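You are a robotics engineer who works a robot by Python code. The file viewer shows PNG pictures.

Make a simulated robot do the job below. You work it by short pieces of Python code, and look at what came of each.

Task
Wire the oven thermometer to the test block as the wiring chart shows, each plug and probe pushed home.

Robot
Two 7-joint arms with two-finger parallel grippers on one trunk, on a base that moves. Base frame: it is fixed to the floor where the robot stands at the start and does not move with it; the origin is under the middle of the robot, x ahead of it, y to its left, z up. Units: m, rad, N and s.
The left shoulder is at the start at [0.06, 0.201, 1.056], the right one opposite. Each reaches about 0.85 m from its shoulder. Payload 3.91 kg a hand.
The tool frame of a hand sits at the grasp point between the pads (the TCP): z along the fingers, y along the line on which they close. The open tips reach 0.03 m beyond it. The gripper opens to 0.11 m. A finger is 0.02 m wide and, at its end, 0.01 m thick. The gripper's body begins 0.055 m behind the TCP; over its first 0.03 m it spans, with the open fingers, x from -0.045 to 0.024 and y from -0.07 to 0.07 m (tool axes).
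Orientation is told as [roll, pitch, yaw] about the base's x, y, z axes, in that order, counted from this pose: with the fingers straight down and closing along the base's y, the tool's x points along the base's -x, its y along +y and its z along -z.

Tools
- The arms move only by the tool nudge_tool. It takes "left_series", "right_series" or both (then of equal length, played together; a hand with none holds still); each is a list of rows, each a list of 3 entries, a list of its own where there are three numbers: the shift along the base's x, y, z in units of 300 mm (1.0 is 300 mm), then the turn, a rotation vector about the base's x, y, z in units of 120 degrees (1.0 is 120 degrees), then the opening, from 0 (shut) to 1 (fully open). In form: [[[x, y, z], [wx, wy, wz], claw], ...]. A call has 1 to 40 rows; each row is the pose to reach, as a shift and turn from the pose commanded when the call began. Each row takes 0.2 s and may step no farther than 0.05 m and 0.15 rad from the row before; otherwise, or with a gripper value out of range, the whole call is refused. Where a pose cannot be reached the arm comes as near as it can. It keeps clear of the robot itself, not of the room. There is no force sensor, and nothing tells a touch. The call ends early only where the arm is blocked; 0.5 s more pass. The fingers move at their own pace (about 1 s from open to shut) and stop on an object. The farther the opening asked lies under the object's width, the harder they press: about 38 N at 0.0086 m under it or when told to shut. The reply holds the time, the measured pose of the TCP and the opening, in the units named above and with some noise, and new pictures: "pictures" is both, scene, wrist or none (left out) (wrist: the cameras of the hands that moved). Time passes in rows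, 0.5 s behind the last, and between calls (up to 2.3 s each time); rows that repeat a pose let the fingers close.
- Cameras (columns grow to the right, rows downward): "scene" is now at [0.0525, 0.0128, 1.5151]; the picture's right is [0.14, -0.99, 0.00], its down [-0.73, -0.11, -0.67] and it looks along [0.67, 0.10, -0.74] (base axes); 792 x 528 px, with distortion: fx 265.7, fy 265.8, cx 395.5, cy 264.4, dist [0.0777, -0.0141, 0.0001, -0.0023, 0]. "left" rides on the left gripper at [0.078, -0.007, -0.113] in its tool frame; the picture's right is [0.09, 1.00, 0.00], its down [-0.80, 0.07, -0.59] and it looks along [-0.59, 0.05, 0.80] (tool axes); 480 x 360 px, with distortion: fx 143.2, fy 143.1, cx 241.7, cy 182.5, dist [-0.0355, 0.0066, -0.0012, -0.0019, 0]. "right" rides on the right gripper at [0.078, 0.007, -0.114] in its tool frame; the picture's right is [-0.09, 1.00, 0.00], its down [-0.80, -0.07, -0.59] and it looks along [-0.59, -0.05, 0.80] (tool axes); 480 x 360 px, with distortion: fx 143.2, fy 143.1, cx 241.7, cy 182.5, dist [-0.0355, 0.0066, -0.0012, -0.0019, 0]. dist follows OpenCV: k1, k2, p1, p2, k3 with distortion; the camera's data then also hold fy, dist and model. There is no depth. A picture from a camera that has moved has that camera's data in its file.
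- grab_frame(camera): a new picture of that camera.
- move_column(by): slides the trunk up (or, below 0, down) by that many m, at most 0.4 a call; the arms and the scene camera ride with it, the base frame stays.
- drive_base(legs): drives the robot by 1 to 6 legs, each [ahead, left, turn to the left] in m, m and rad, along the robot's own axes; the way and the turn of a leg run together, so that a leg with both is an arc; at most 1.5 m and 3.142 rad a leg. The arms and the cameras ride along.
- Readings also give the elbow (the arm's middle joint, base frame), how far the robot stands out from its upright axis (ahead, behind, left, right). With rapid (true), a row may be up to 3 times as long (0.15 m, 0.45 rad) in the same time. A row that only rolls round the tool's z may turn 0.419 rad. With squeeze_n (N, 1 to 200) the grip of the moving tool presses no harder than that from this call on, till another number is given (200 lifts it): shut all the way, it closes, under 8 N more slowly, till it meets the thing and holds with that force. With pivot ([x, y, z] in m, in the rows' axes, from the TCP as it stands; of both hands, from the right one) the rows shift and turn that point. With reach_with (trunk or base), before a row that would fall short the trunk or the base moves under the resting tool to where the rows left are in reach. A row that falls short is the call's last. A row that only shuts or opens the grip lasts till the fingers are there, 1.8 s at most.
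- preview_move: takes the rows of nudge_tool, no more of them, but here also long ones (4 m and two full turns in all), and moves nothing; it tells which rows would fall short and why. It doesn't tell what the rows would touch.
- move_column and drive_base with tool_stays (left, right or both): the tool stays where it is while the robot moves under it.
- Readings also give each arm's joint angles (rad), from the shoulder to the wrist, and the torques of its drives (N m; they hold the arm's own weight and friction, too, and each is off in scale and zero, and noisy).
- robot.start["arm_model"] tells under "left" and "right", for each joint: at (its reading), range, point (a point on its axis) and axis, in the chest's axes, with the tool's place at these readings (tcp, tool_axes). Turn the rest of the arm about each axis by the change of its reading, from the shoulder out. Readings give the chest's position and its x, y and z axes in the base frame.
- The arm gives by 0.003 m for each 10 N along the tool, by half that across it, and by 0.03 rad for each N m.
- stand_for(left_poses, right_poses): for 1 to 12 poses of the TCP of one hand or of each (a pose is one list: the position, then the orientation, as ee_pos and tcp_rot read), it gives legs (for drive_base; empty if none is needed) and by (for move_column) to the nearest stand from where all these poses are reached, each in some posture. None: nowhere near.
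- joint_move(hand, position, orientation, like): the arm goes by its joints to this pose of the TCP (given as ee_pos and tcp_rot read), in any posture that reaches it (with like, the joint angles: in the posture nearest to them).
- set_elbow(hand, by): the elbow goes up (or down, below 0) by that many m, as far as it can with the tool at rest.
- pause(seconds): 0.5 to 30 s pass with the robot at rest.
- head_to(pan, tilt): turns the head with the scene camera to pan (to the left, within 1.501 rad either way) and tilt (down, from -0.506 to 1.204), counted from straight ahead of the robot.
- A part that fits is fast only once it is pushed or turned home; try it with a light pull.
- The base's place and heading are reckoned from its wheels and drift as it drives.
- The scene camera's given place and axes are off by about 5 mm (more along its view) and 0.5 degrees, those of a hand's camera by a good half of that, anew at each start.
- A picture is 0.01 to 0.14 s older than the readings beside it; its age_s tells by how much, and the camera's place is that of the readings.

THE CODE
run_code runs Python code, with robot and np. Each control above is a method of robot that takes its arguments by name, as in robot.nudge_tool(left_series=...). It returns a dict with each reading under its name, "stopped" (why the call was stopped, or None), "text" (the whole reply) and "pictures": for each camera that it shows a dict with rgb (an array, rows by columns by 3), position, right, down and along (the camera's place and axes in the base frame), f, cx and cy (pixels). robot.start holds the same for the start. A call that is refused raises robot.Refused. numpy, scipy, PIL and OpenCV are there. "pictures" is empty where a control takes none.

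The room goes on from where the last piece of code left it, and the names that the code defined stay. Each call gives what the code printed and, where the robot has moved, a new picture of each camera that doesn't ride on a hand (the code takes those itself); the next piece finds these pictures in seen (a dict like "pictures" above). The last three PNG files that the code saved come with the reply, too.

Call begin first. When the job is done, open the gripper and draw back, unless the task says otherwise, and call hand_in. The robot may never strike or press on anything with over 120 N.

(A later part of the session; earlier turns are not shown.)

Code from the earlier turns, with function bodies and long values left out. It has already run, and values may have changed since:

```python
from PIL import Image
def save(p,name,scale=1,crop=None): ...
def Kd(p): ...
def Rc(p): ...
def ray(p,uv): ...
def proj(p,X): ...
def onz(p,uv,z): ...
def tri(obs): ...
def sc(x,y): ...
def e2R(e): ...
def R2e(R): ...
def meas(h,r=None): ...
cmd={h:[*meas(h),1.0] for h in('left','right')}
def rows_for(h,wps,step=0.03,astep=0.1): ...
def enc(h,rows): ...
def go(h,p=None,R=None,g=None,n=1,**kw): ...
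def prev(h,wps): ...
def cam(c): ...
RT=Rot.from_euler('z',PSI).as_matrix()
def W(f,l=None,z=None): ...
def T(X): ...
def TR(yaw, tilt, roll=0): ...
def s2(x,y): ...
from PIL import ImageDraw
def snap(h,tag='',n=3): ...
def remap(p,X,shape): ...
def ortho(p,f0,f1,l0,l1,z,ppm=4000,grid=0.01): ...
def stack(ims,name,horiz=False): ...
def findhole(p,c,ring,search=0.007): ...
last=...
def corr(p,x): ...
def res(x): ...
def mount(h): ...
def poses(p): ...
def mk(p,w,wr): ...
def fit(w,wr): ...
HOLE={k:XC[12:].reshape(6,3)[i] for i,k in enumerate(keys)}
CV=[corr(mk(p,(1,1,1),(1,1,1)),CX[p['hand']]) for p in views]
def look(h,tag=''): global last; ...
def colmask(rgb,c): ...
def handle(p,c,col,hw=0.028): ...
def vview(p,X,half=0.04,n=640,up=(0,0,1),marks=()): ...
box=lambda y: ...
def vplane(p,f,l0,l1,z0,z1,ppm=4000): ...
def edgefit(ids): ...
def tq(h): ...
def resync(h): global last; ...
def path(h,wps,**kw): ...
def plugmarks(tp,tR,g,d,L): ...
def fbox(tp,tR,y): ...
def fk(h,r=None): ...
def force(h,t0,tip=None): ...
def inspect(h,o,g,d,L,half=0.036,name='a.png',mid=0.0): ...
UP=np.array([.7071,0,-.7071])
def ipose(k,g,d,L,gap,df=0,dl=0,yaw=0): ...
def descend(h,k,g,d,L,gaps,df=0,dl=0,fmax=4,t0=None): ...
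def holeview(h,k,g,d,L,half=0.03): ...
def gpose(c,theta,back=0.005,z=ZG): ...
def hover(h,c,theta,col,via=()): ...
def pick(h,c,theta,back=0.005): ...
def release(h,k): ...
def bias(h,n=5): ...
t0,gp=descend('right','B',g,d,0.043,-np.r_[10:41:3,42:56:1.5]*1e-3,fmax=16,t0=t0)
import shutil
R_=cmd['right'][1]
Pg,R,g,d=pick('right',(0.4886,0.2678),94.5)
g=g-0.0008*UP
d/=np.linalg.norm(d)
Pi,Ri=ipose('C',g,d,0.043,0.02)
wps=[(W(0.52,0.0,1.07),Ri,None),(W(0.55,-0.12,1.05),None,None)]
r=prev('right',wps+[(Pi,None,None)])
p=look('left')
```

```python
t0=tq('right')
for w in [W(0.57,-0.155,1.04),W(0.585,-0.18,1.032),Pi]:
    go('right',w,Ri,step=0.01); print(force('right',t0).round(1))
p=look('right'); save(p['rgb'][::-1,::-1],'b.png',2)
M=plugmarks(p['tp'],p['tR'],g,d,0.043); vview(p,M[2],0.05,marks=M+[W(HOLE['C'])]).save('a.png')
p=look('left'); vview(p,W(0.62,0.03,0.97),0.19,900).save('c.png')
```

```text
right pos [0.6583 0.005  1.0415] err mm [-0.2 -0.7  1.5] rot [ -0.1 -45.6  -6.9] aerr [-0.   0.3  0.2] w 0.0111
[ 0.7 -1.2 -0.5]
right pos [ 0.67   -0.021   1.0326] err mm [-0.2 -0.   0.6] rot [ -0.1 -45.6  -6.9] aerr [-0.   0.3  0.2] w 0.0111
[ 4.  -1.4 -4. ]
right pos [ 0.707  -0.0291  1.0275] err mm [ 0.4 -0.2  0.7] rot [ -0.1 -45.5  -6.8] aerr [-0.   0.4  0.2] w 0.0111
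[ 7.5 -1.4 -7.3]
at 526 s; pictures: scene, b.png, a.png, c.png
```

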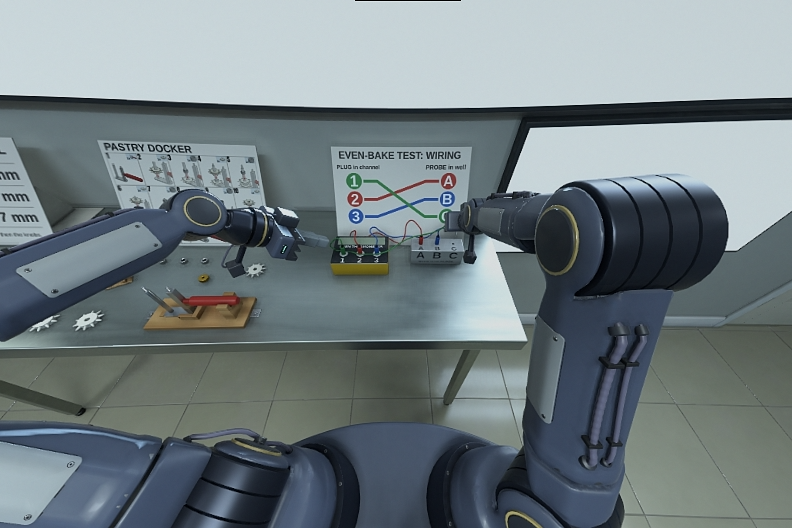

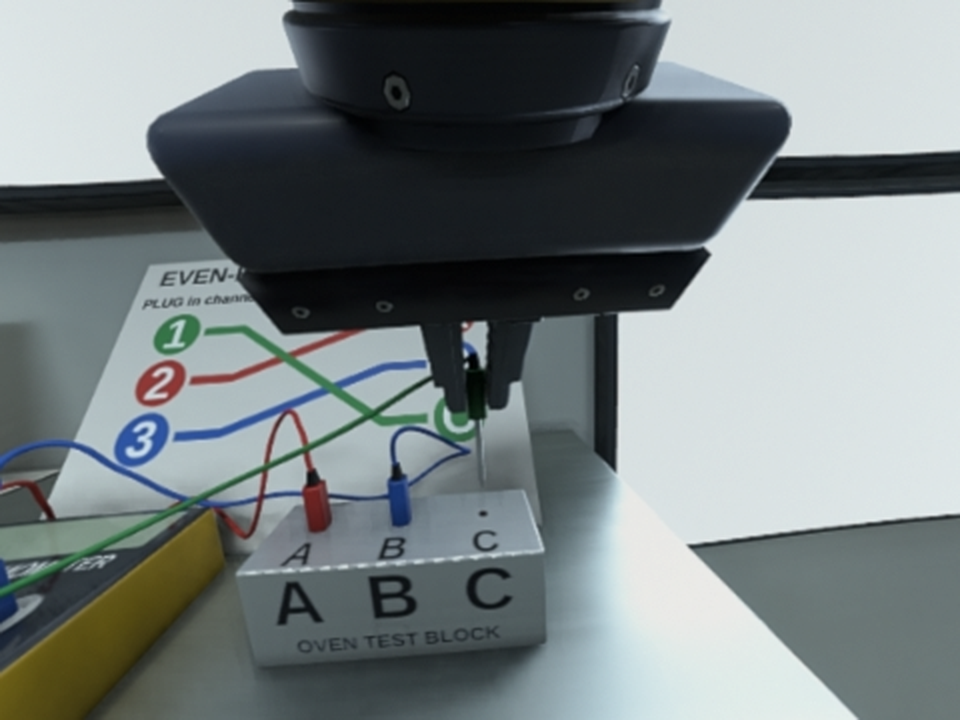

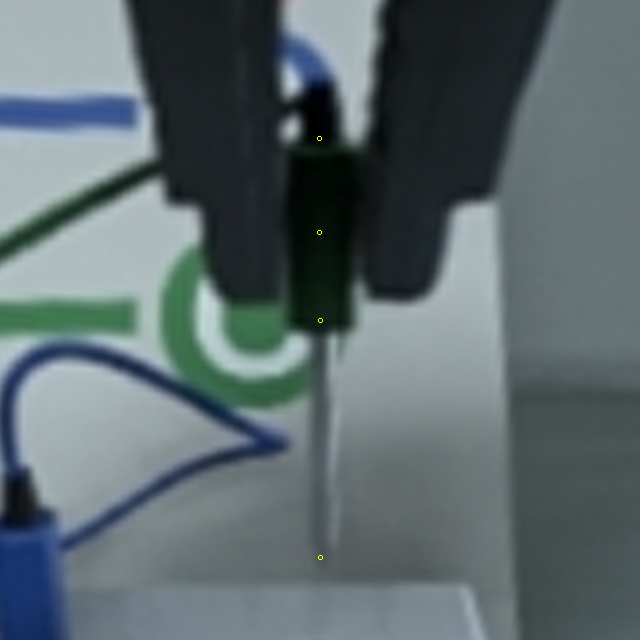

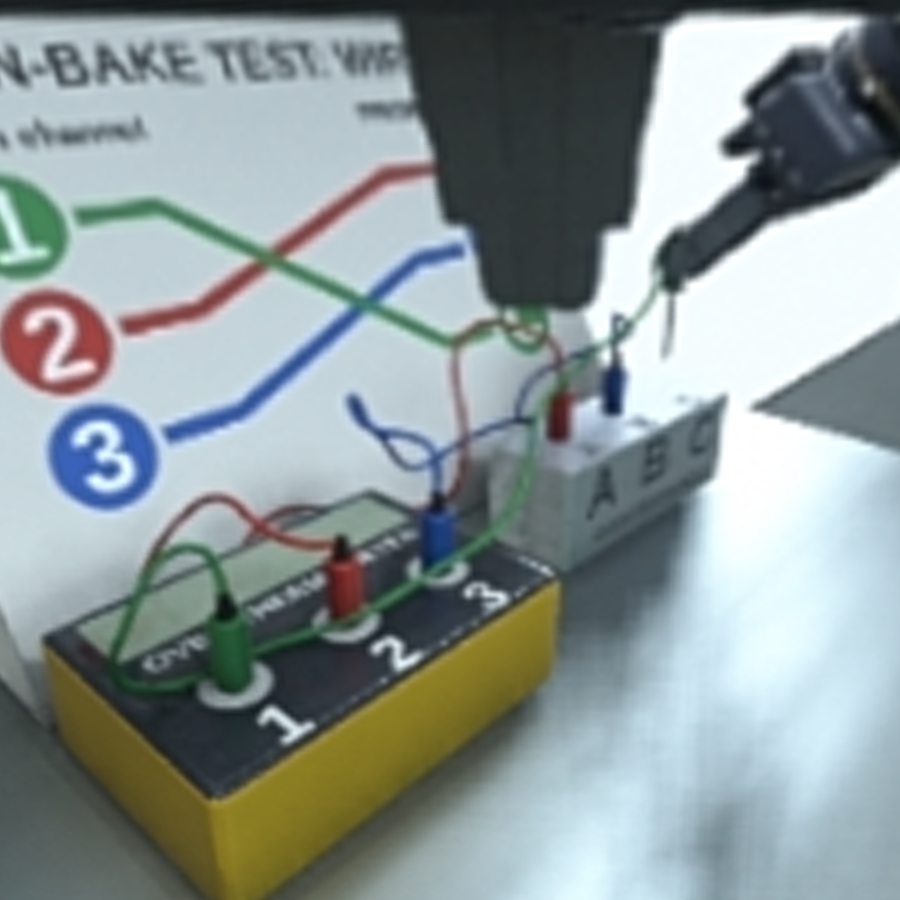

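```python
Pi,Ri=ipose('C',g,d,0.043,0.005); go('right',Pi,Ri,step=0.006)
a=holeview('right','C',g,d,0.043)
t0,gp=descend('right','C',g,d,0.043,[0.003,0.002,0.001,0,-0.001,-0.002,-0.003,-0.004,-0.005,-0.007],fmax=3)
b=holeview('right','C',g,d,0.043); stack([a,b],'a.png',True)
```

```text
right pos [ 0.7069 -0.029   1.0122] err mm [ 0.3 -0.1  0.4] rot [ -0.1 -45.6  -6.8] aerr [-0.   0.3  0.2] w 0.0111
gap 3.0 F [0. 0. 0.] err [ 0.4 -1.  -0.6] w 0.0111
gap 2.0 F [ 0.3 -0.3 -0.5] err [0.7 0.2 1.6] w 0.0111
gap 1.0 F [ 0.  -0.1 -0.3] err [ 0.6 -0.2  1. ] w 0.0111
gap 0.0 F [-0.  -0.1  0.1] err [ 0.9 -0.3  0.7] w 0.0111
gap -1.0 F [ 0.3 -0.2  0.3] err [-0.  -0.   1.3] w 0.0111
gap -2.0 F [ 3.1  0.8 -0.7] err [ 1.3 -0.8  0.4] w 0.0111
gap -3.0 F [ 3.9  1.1 -1.5] err [1.3 0.3 2.1] w 0.0111
gap -4.0 F [ 2.1  0.9 -0.4] err [ 0.  -0.3  2.4] w 0.0111
gap -5.0 F [1.4 0.9 0.2] err [ 0.3 -0.3  0.8] w 0.0111
gap -7.0 F [ 2.8  1.1 -0.1] err [ 0.9 -0.2  1.5] w 0.0111
at 533 s; pictures: scene, a.png
```

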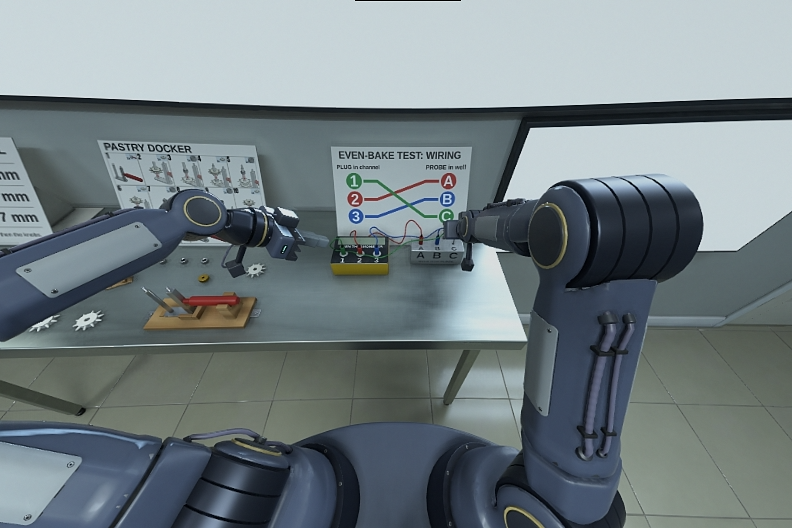

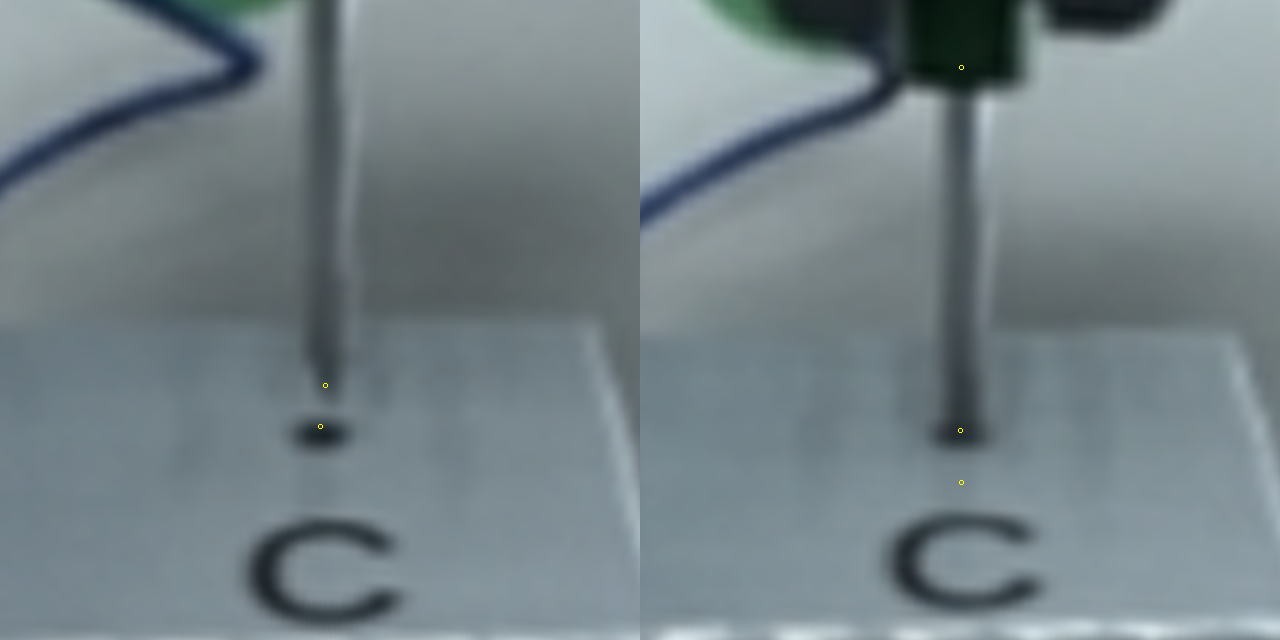

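```python
t0,gp=descend('right','C',g,d,0.043,-np.r_[10:41:3,42:56:1.5]*1e-3,df=0.0006,dl=0.0003,fmax=16,t0=t0)
b=holeview('right','C',g,d,0.043); b.save('a.png'); save(CV[-1]['rgb'][::-1,::-1],'b.png',2)
```

```text
gap -10.0 F [ 2.4  1.1 -1. ] err [ 0.5 -0.1 -0.7] w 0.0111
gap -13.0 F [ 1.1  1.1 -0.7] err [ 0.9 -0.1  1. ] w 0.0111
gap -16.0 F [ 1.7  1.4 -1. ] err [ 1.4 -0.4  0.5] w 0.0111
gap -19.0 F [1.7 1.1 1.7] err [1.3 0.2 1.5] w 0.0111
gap -22.0 F [1.8 1.1 0.2] err [ 0.4 -1.   0.1] w 0.0111
gap -25.0 F [1.6 0.8 1.9] err [ 0.4 -0.5  0.1] w 0.0111
gap -28.0 F [0.  0.4 5.1] err [-0.7  0.2  4.2] w 0.0111
gap -31.0 F [1.  0.5 3.6] err [1.2 0.9 3.6] w 0.0111
gap -34.0 F [0.8 0.5 3.9] err [0.1 0.1 4.6] w 0.0111
gap -37.0 F [1.2 0.9 3.8] err [-0.3  1.2  3.1] w 0.0111
gap -40.0 F [1.8 1.3 3.1] err [-0.8 -1.   3.7] w 0.0111
gap -42.0 F [1.5 1.  3.3] err [1.5 0.3 3.9] w 0.0111
gap -43.5 F [1.7 0.8 3.1] err [ 0.5 -1.   2.7] w 0.0111
gap -45.0 F [1.2 0.3 3.6] err [ 1.1 -0.4  2.7] w 0.0111
gap -46.5 F [1.6 0.3 3.3] err [ 0.7 -0.4  2.8] w 0.0111
gap -48.0 F [4.4 0.3 3.2] err [ 0.5 -0.4  3.8] w 0.0111
gap -49.5 F [ 0.1 -0.4  9.3] err [ 0.4 -0.4  5.3] w 0.0111
gap -51.0 F [-0.8 -0.4 11.4] err [0.2 0.6 8.1] w 0.0111
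gap -52.5 F [-0.9 -0.6 13.9] err [0.1 0.7 9.5] w 0.0111
gap -54.0 F [-1.3 -0.5 15.6] err [ 0.1  0.7 10.9] w 0.0111
OFF TARGET
 t: 543.4
left_ee_pos: [0.5996, 0.3406, 1.1109]
left_tcp_rot: [0.002, -0.872, -1.08]
left_grip_width: 0.0
left_joint angles: [-1.874, -0.487, -1.593, 1.876, -0.279, 0.71, -0.744]
left_joint torques: [-2.95, 10.73, 5.52, -4.28, 0.45, -0.67, 0.07]
left_elbow: [0.2733, 0.6569, 1.2813]
right_ee_pos: [0.7074, -0.028, 0.9636]
right_tcp_rot: [-0.002, -0.819, -0.12]
right_grip_width: 0.0111
right_joint angles: [-0.513, 0.73, -0.597, 1.749, 0.08, -0.047, -0.03]
right_joint torques: [-0.49, -0.88, 1.27, 1.95, -0.07, 2.25, -0.04]
right_elbow: [0.3419, 0.0149, 1.3267]
right joints allow a turn about the tool's z of: [4.538, -5.236]
trunk travel left (down, up): [-0.495, 0.095]
robot x, y, heading: [0.1119, 0.2298, -0.124]
stands out: [0.652, 0.287, 0.528, 0.295]
chest position: [0.1117, 0.23, 1.0516]
chest axes: [[0.9922, -0.1243, 0.0001], [0.1243, 0.9922, -0.001], [0.0, 0.0011, 1.0]]
head pan, tilt: [0.002, 0.852]
gap -55.5 F [-1.3 -0.7 18.6] err [ 0.1  0.7 12.3] w 0.0111
at 544 s; pictures: scene, a.png, b.png
```

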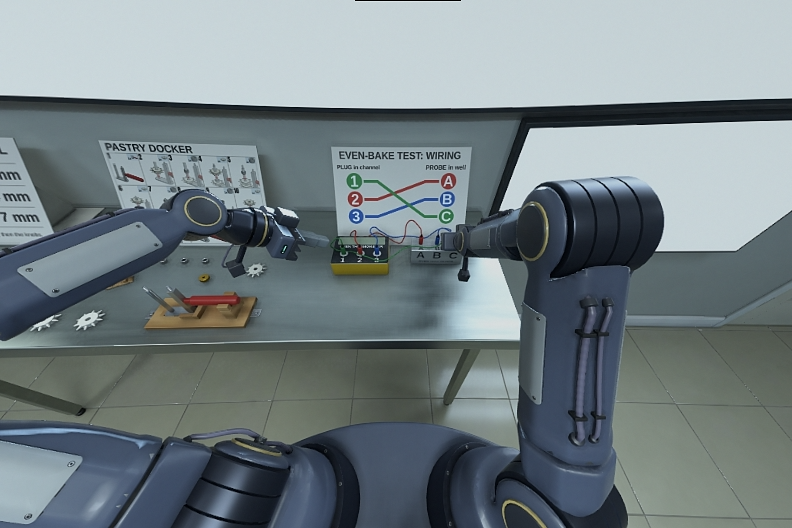

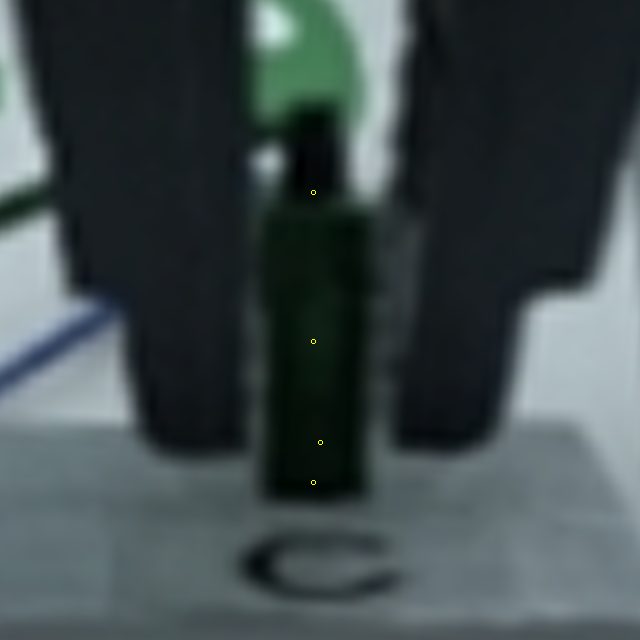

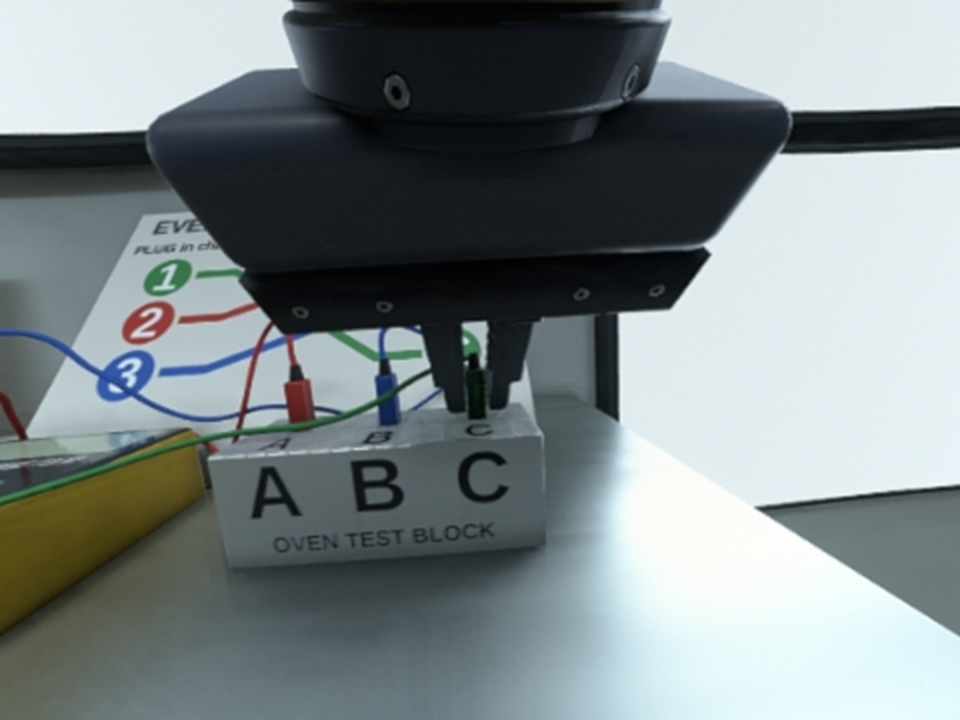

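```python
descend('right','C',g,d,0.043,-np.array([51,47,44.8])*1e-3,df=0.0006,dl=0.0003,fmax=30,t0=t0)
go('right',g=0.2,n=2)
p0=cmd['right'][0].copy()
path('right',[(p0+RT@[-0.018,0,0.004],None,None),(p0+RT@[-0.04,-0.003,0.012],None,None)],step=0.008)
p=look('right'); save(p['rgb'][::-1,::-1],'b.png',2); vview(p,W(HOLE['C'])+[0,0,0.02],0.05).save('a.png')
```

```text
gap -51.0 F [ 2.2 -0.2  9.7] err [0.3 0.7 7.8] w 0.0111
gap -47.0 F [4.2 0.3 3.5] err [0.6 0.7 3.9] w 0.0111
gap -44.8 F [ 3.6  0.8 -0.8] err [1.3 0.7 2.1] w 0.0111
right pos [ 0.7073 -0.0301  0.9625] err mm [ 0.  -1.5  0.5] rot [ -0.1 -45.8  -6.8] aerr [-0.   0.   0.2] w 0.022
right pos [ 0.6659 -0.0269  0.9738] err mm [-1.3 -0.2 -0.2] rot [ -0.2 -46.   -6.8] aerr [-0.1 -0.1  0.2] w 0.022
at 548 s; pictures: scene, b.png, a.png
```

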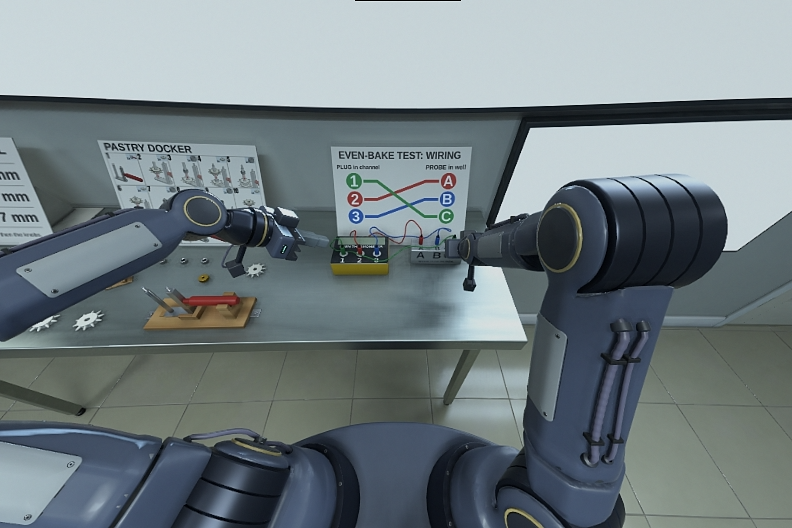

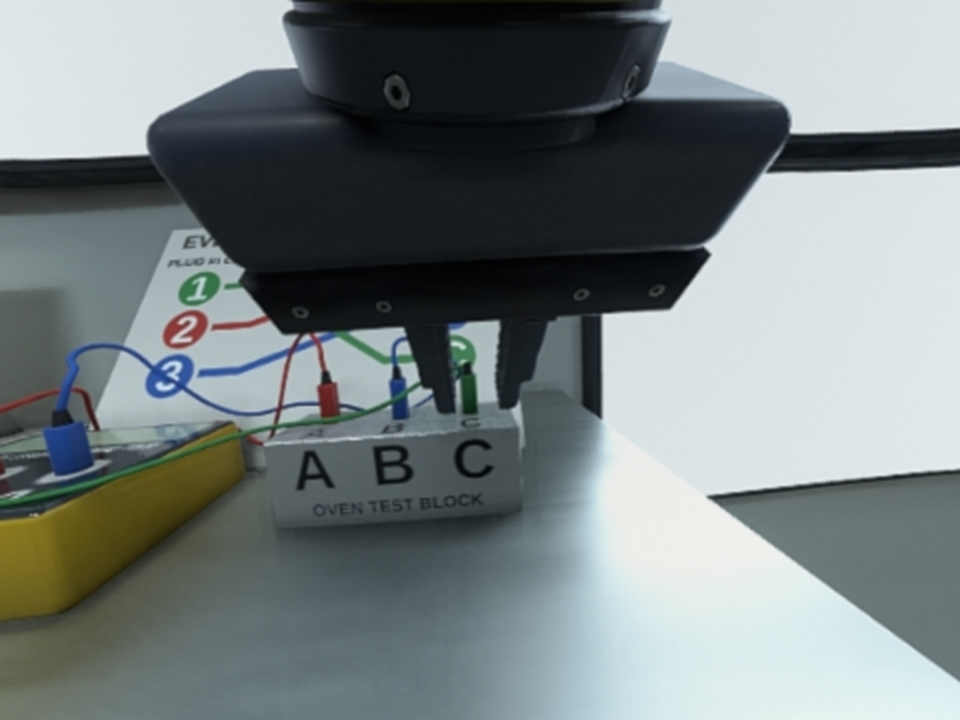

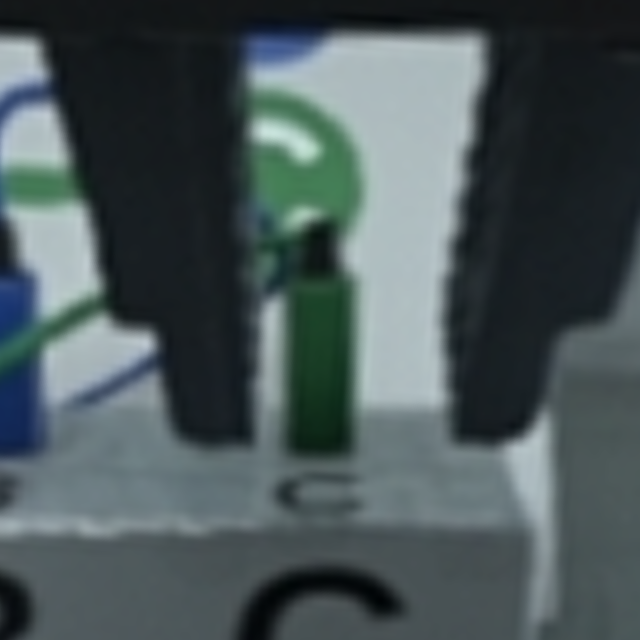

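```python
path('left',[(W(0.42,0.40,1.15),TR(-35,35),1.0),(W(0.34,0.48,1.17),TR(-10,20),1.0)])
path('right',[(W(0.55,-0.16,0.985),TR(0,50),None),(W(0.55,-0.134,0.962),TR(0,60),1.0,3)],step=0.015)
p=look('right'); print(T(p['position']))
def front(p,f,l0,l1,z0,z1,zf):
    ppm=7000; im=Image.fromarray(vplane(p,f,l0,l1,z0,z1,ppm).astype(np.uint8)); dr=ImageDraw.Draw(im)
    for z in (zf,zf+0.0284): y=(z1-z)*ppm; dr.line([0,y,40,y],fill=(255,255,0)); dr.line([im.width-40,y,im.width,y],fill=(255,255,0))
    return im
a=front(p,0.6465,-0.21,-0.055,0.91,0.98,0.9303)
path('right',[(W(0.50,-0.10,0.99),None,None),(W(0.50,0.10,0.99),None,None),(W(0.515,0.10,0.962),None,None)],step=0.025)
p=look('right'); b=front(p,0.6086,0.023,0.178,0.905,0.975,0.925); stack([a,b],'a.png')
path('right',[(W(0.47,0.08,1.03),TR(0,45),None),(W(0.50,-0.02,1.10),TR(0,20),None)],step=0.025)
p=look('right'); ortho(p,0.54,0.80,-0.25,0.25,0.94,2400,0).save('b.png')
```

```text
left pos [0.5092 0.6636 1.1712] err mm [ 0.4 -0.7  1.2] rot [  0.  -20.2 -16.8] aerr [-0.  -0.2  0.3] w 0.11
right pos [0.6414 0.0303 0.9621] err mm [0.2 1.3 0.1] rot [  0.  -59.9  -7. ] aerr [0.  0.1 0.1] w 0.1098
[ 0.4123 -0.1262  0.9533]
right pos [0.634  0.2654 0.9613] err mm [-1.4 -0.1 -0.7] rot [ -0.1 -59.9  -7. ] aerr [-0.   0.1 -0. ] w 0.1098
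right pos [0.6042 0.1484 1.1   ] err mm [-1.5  0.1  0. ] rot [  0.1 -19.9  -6.7] aerr [0.1 0.1 0.4] w 0.1098
at 561 s; pictures: scene, a.png, b.png
```

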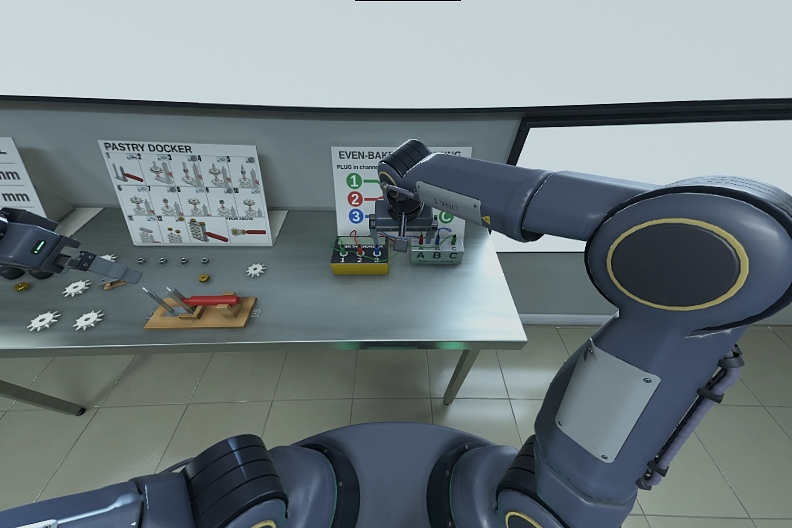

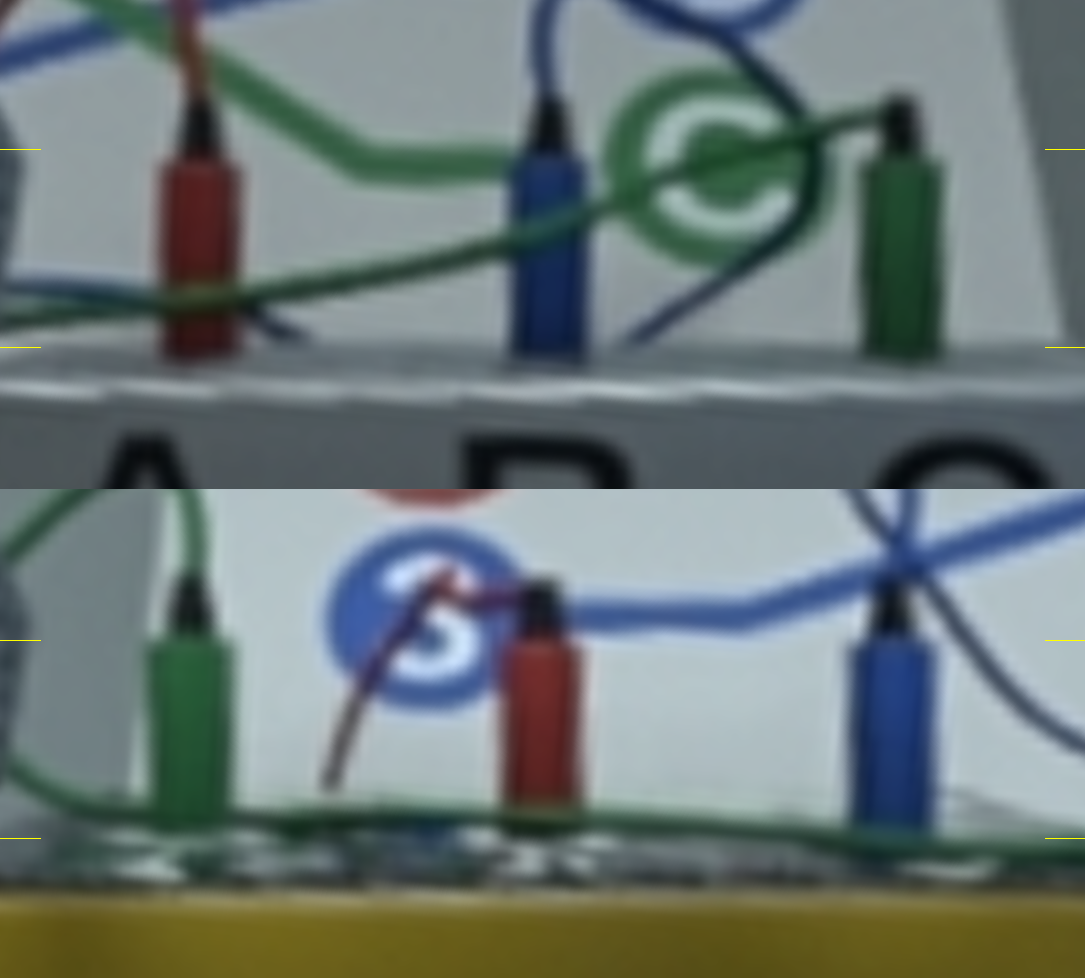

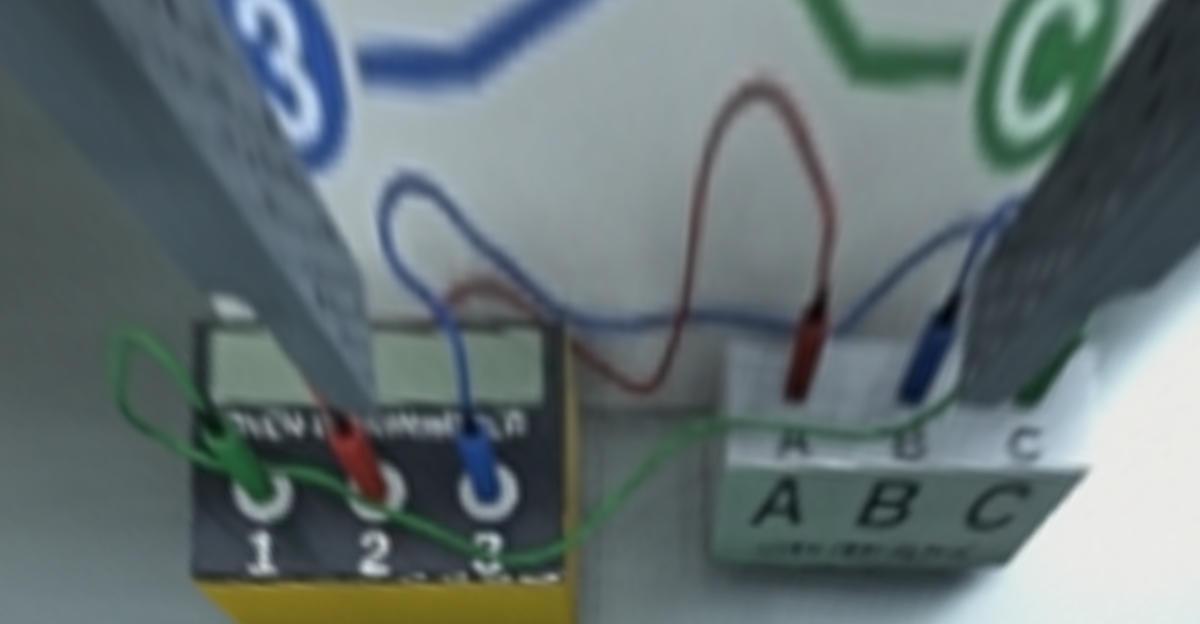

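```python
path('right',[(W(0.42,-0.2,1.15),TR(0,15),1.0),(W(0.33,-0.40,1.17),TR(5,15),1.0)])
last=robot.pause(seconds=4)
S=cam('scene'); save(S,'s.png',5,(300,135,500,300))
print(last['left_grip_width'],last['right_grip_width'])
```

```text
right pos [ 0.3902 -0.2092  1.1705] err mm [ 0.2 -1.5  0.5] rot [  0.3 -15.1  -2.1] aerr [ 0.3 -0.1  0.1] w 0.1098
0.11 0.1098
at 569 s; pictures: scene, s.png
```

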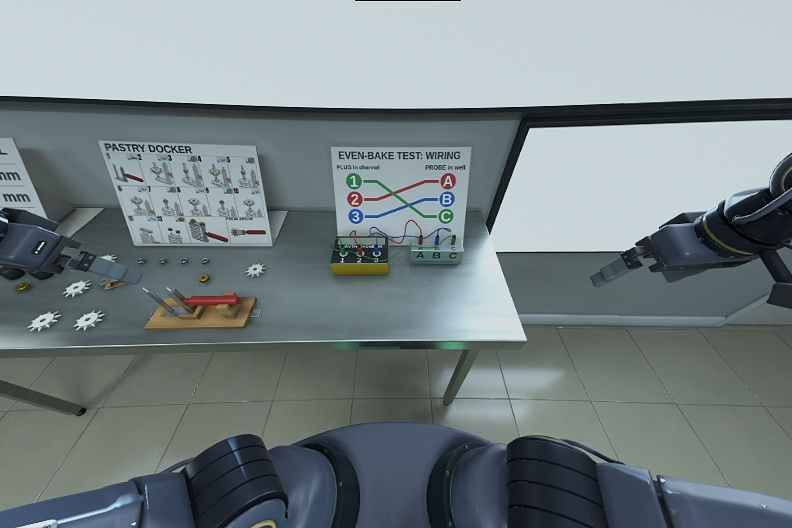

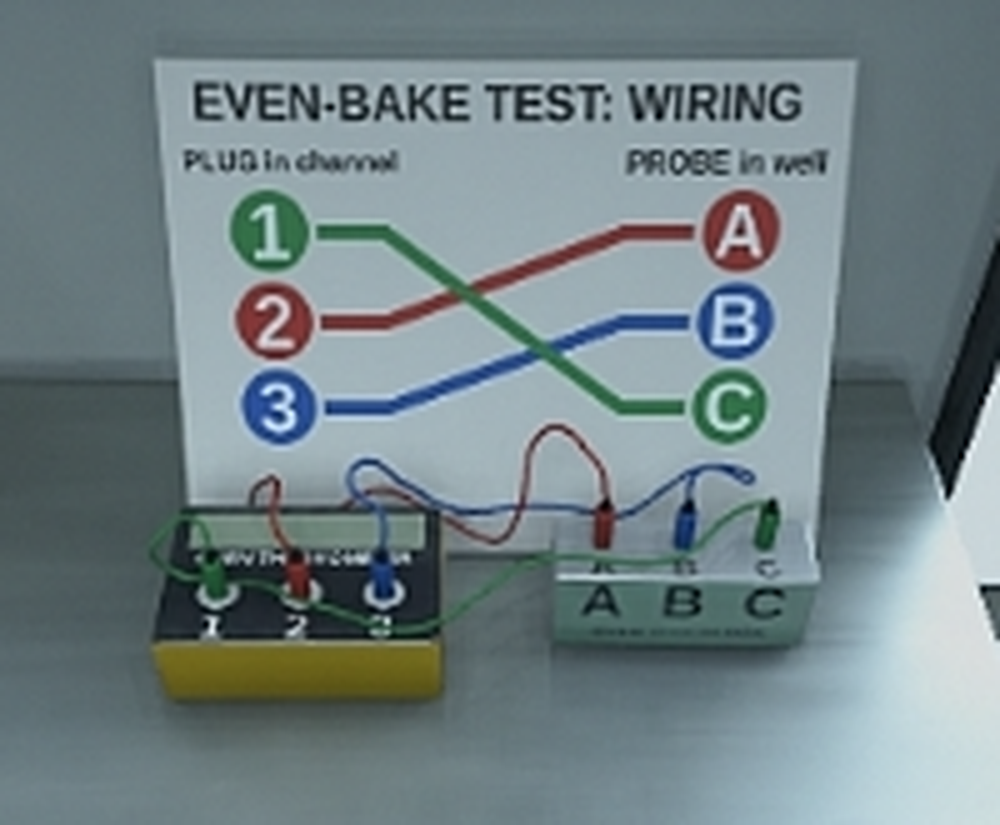

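Request:
hand_in()

```text
Handed in.
```

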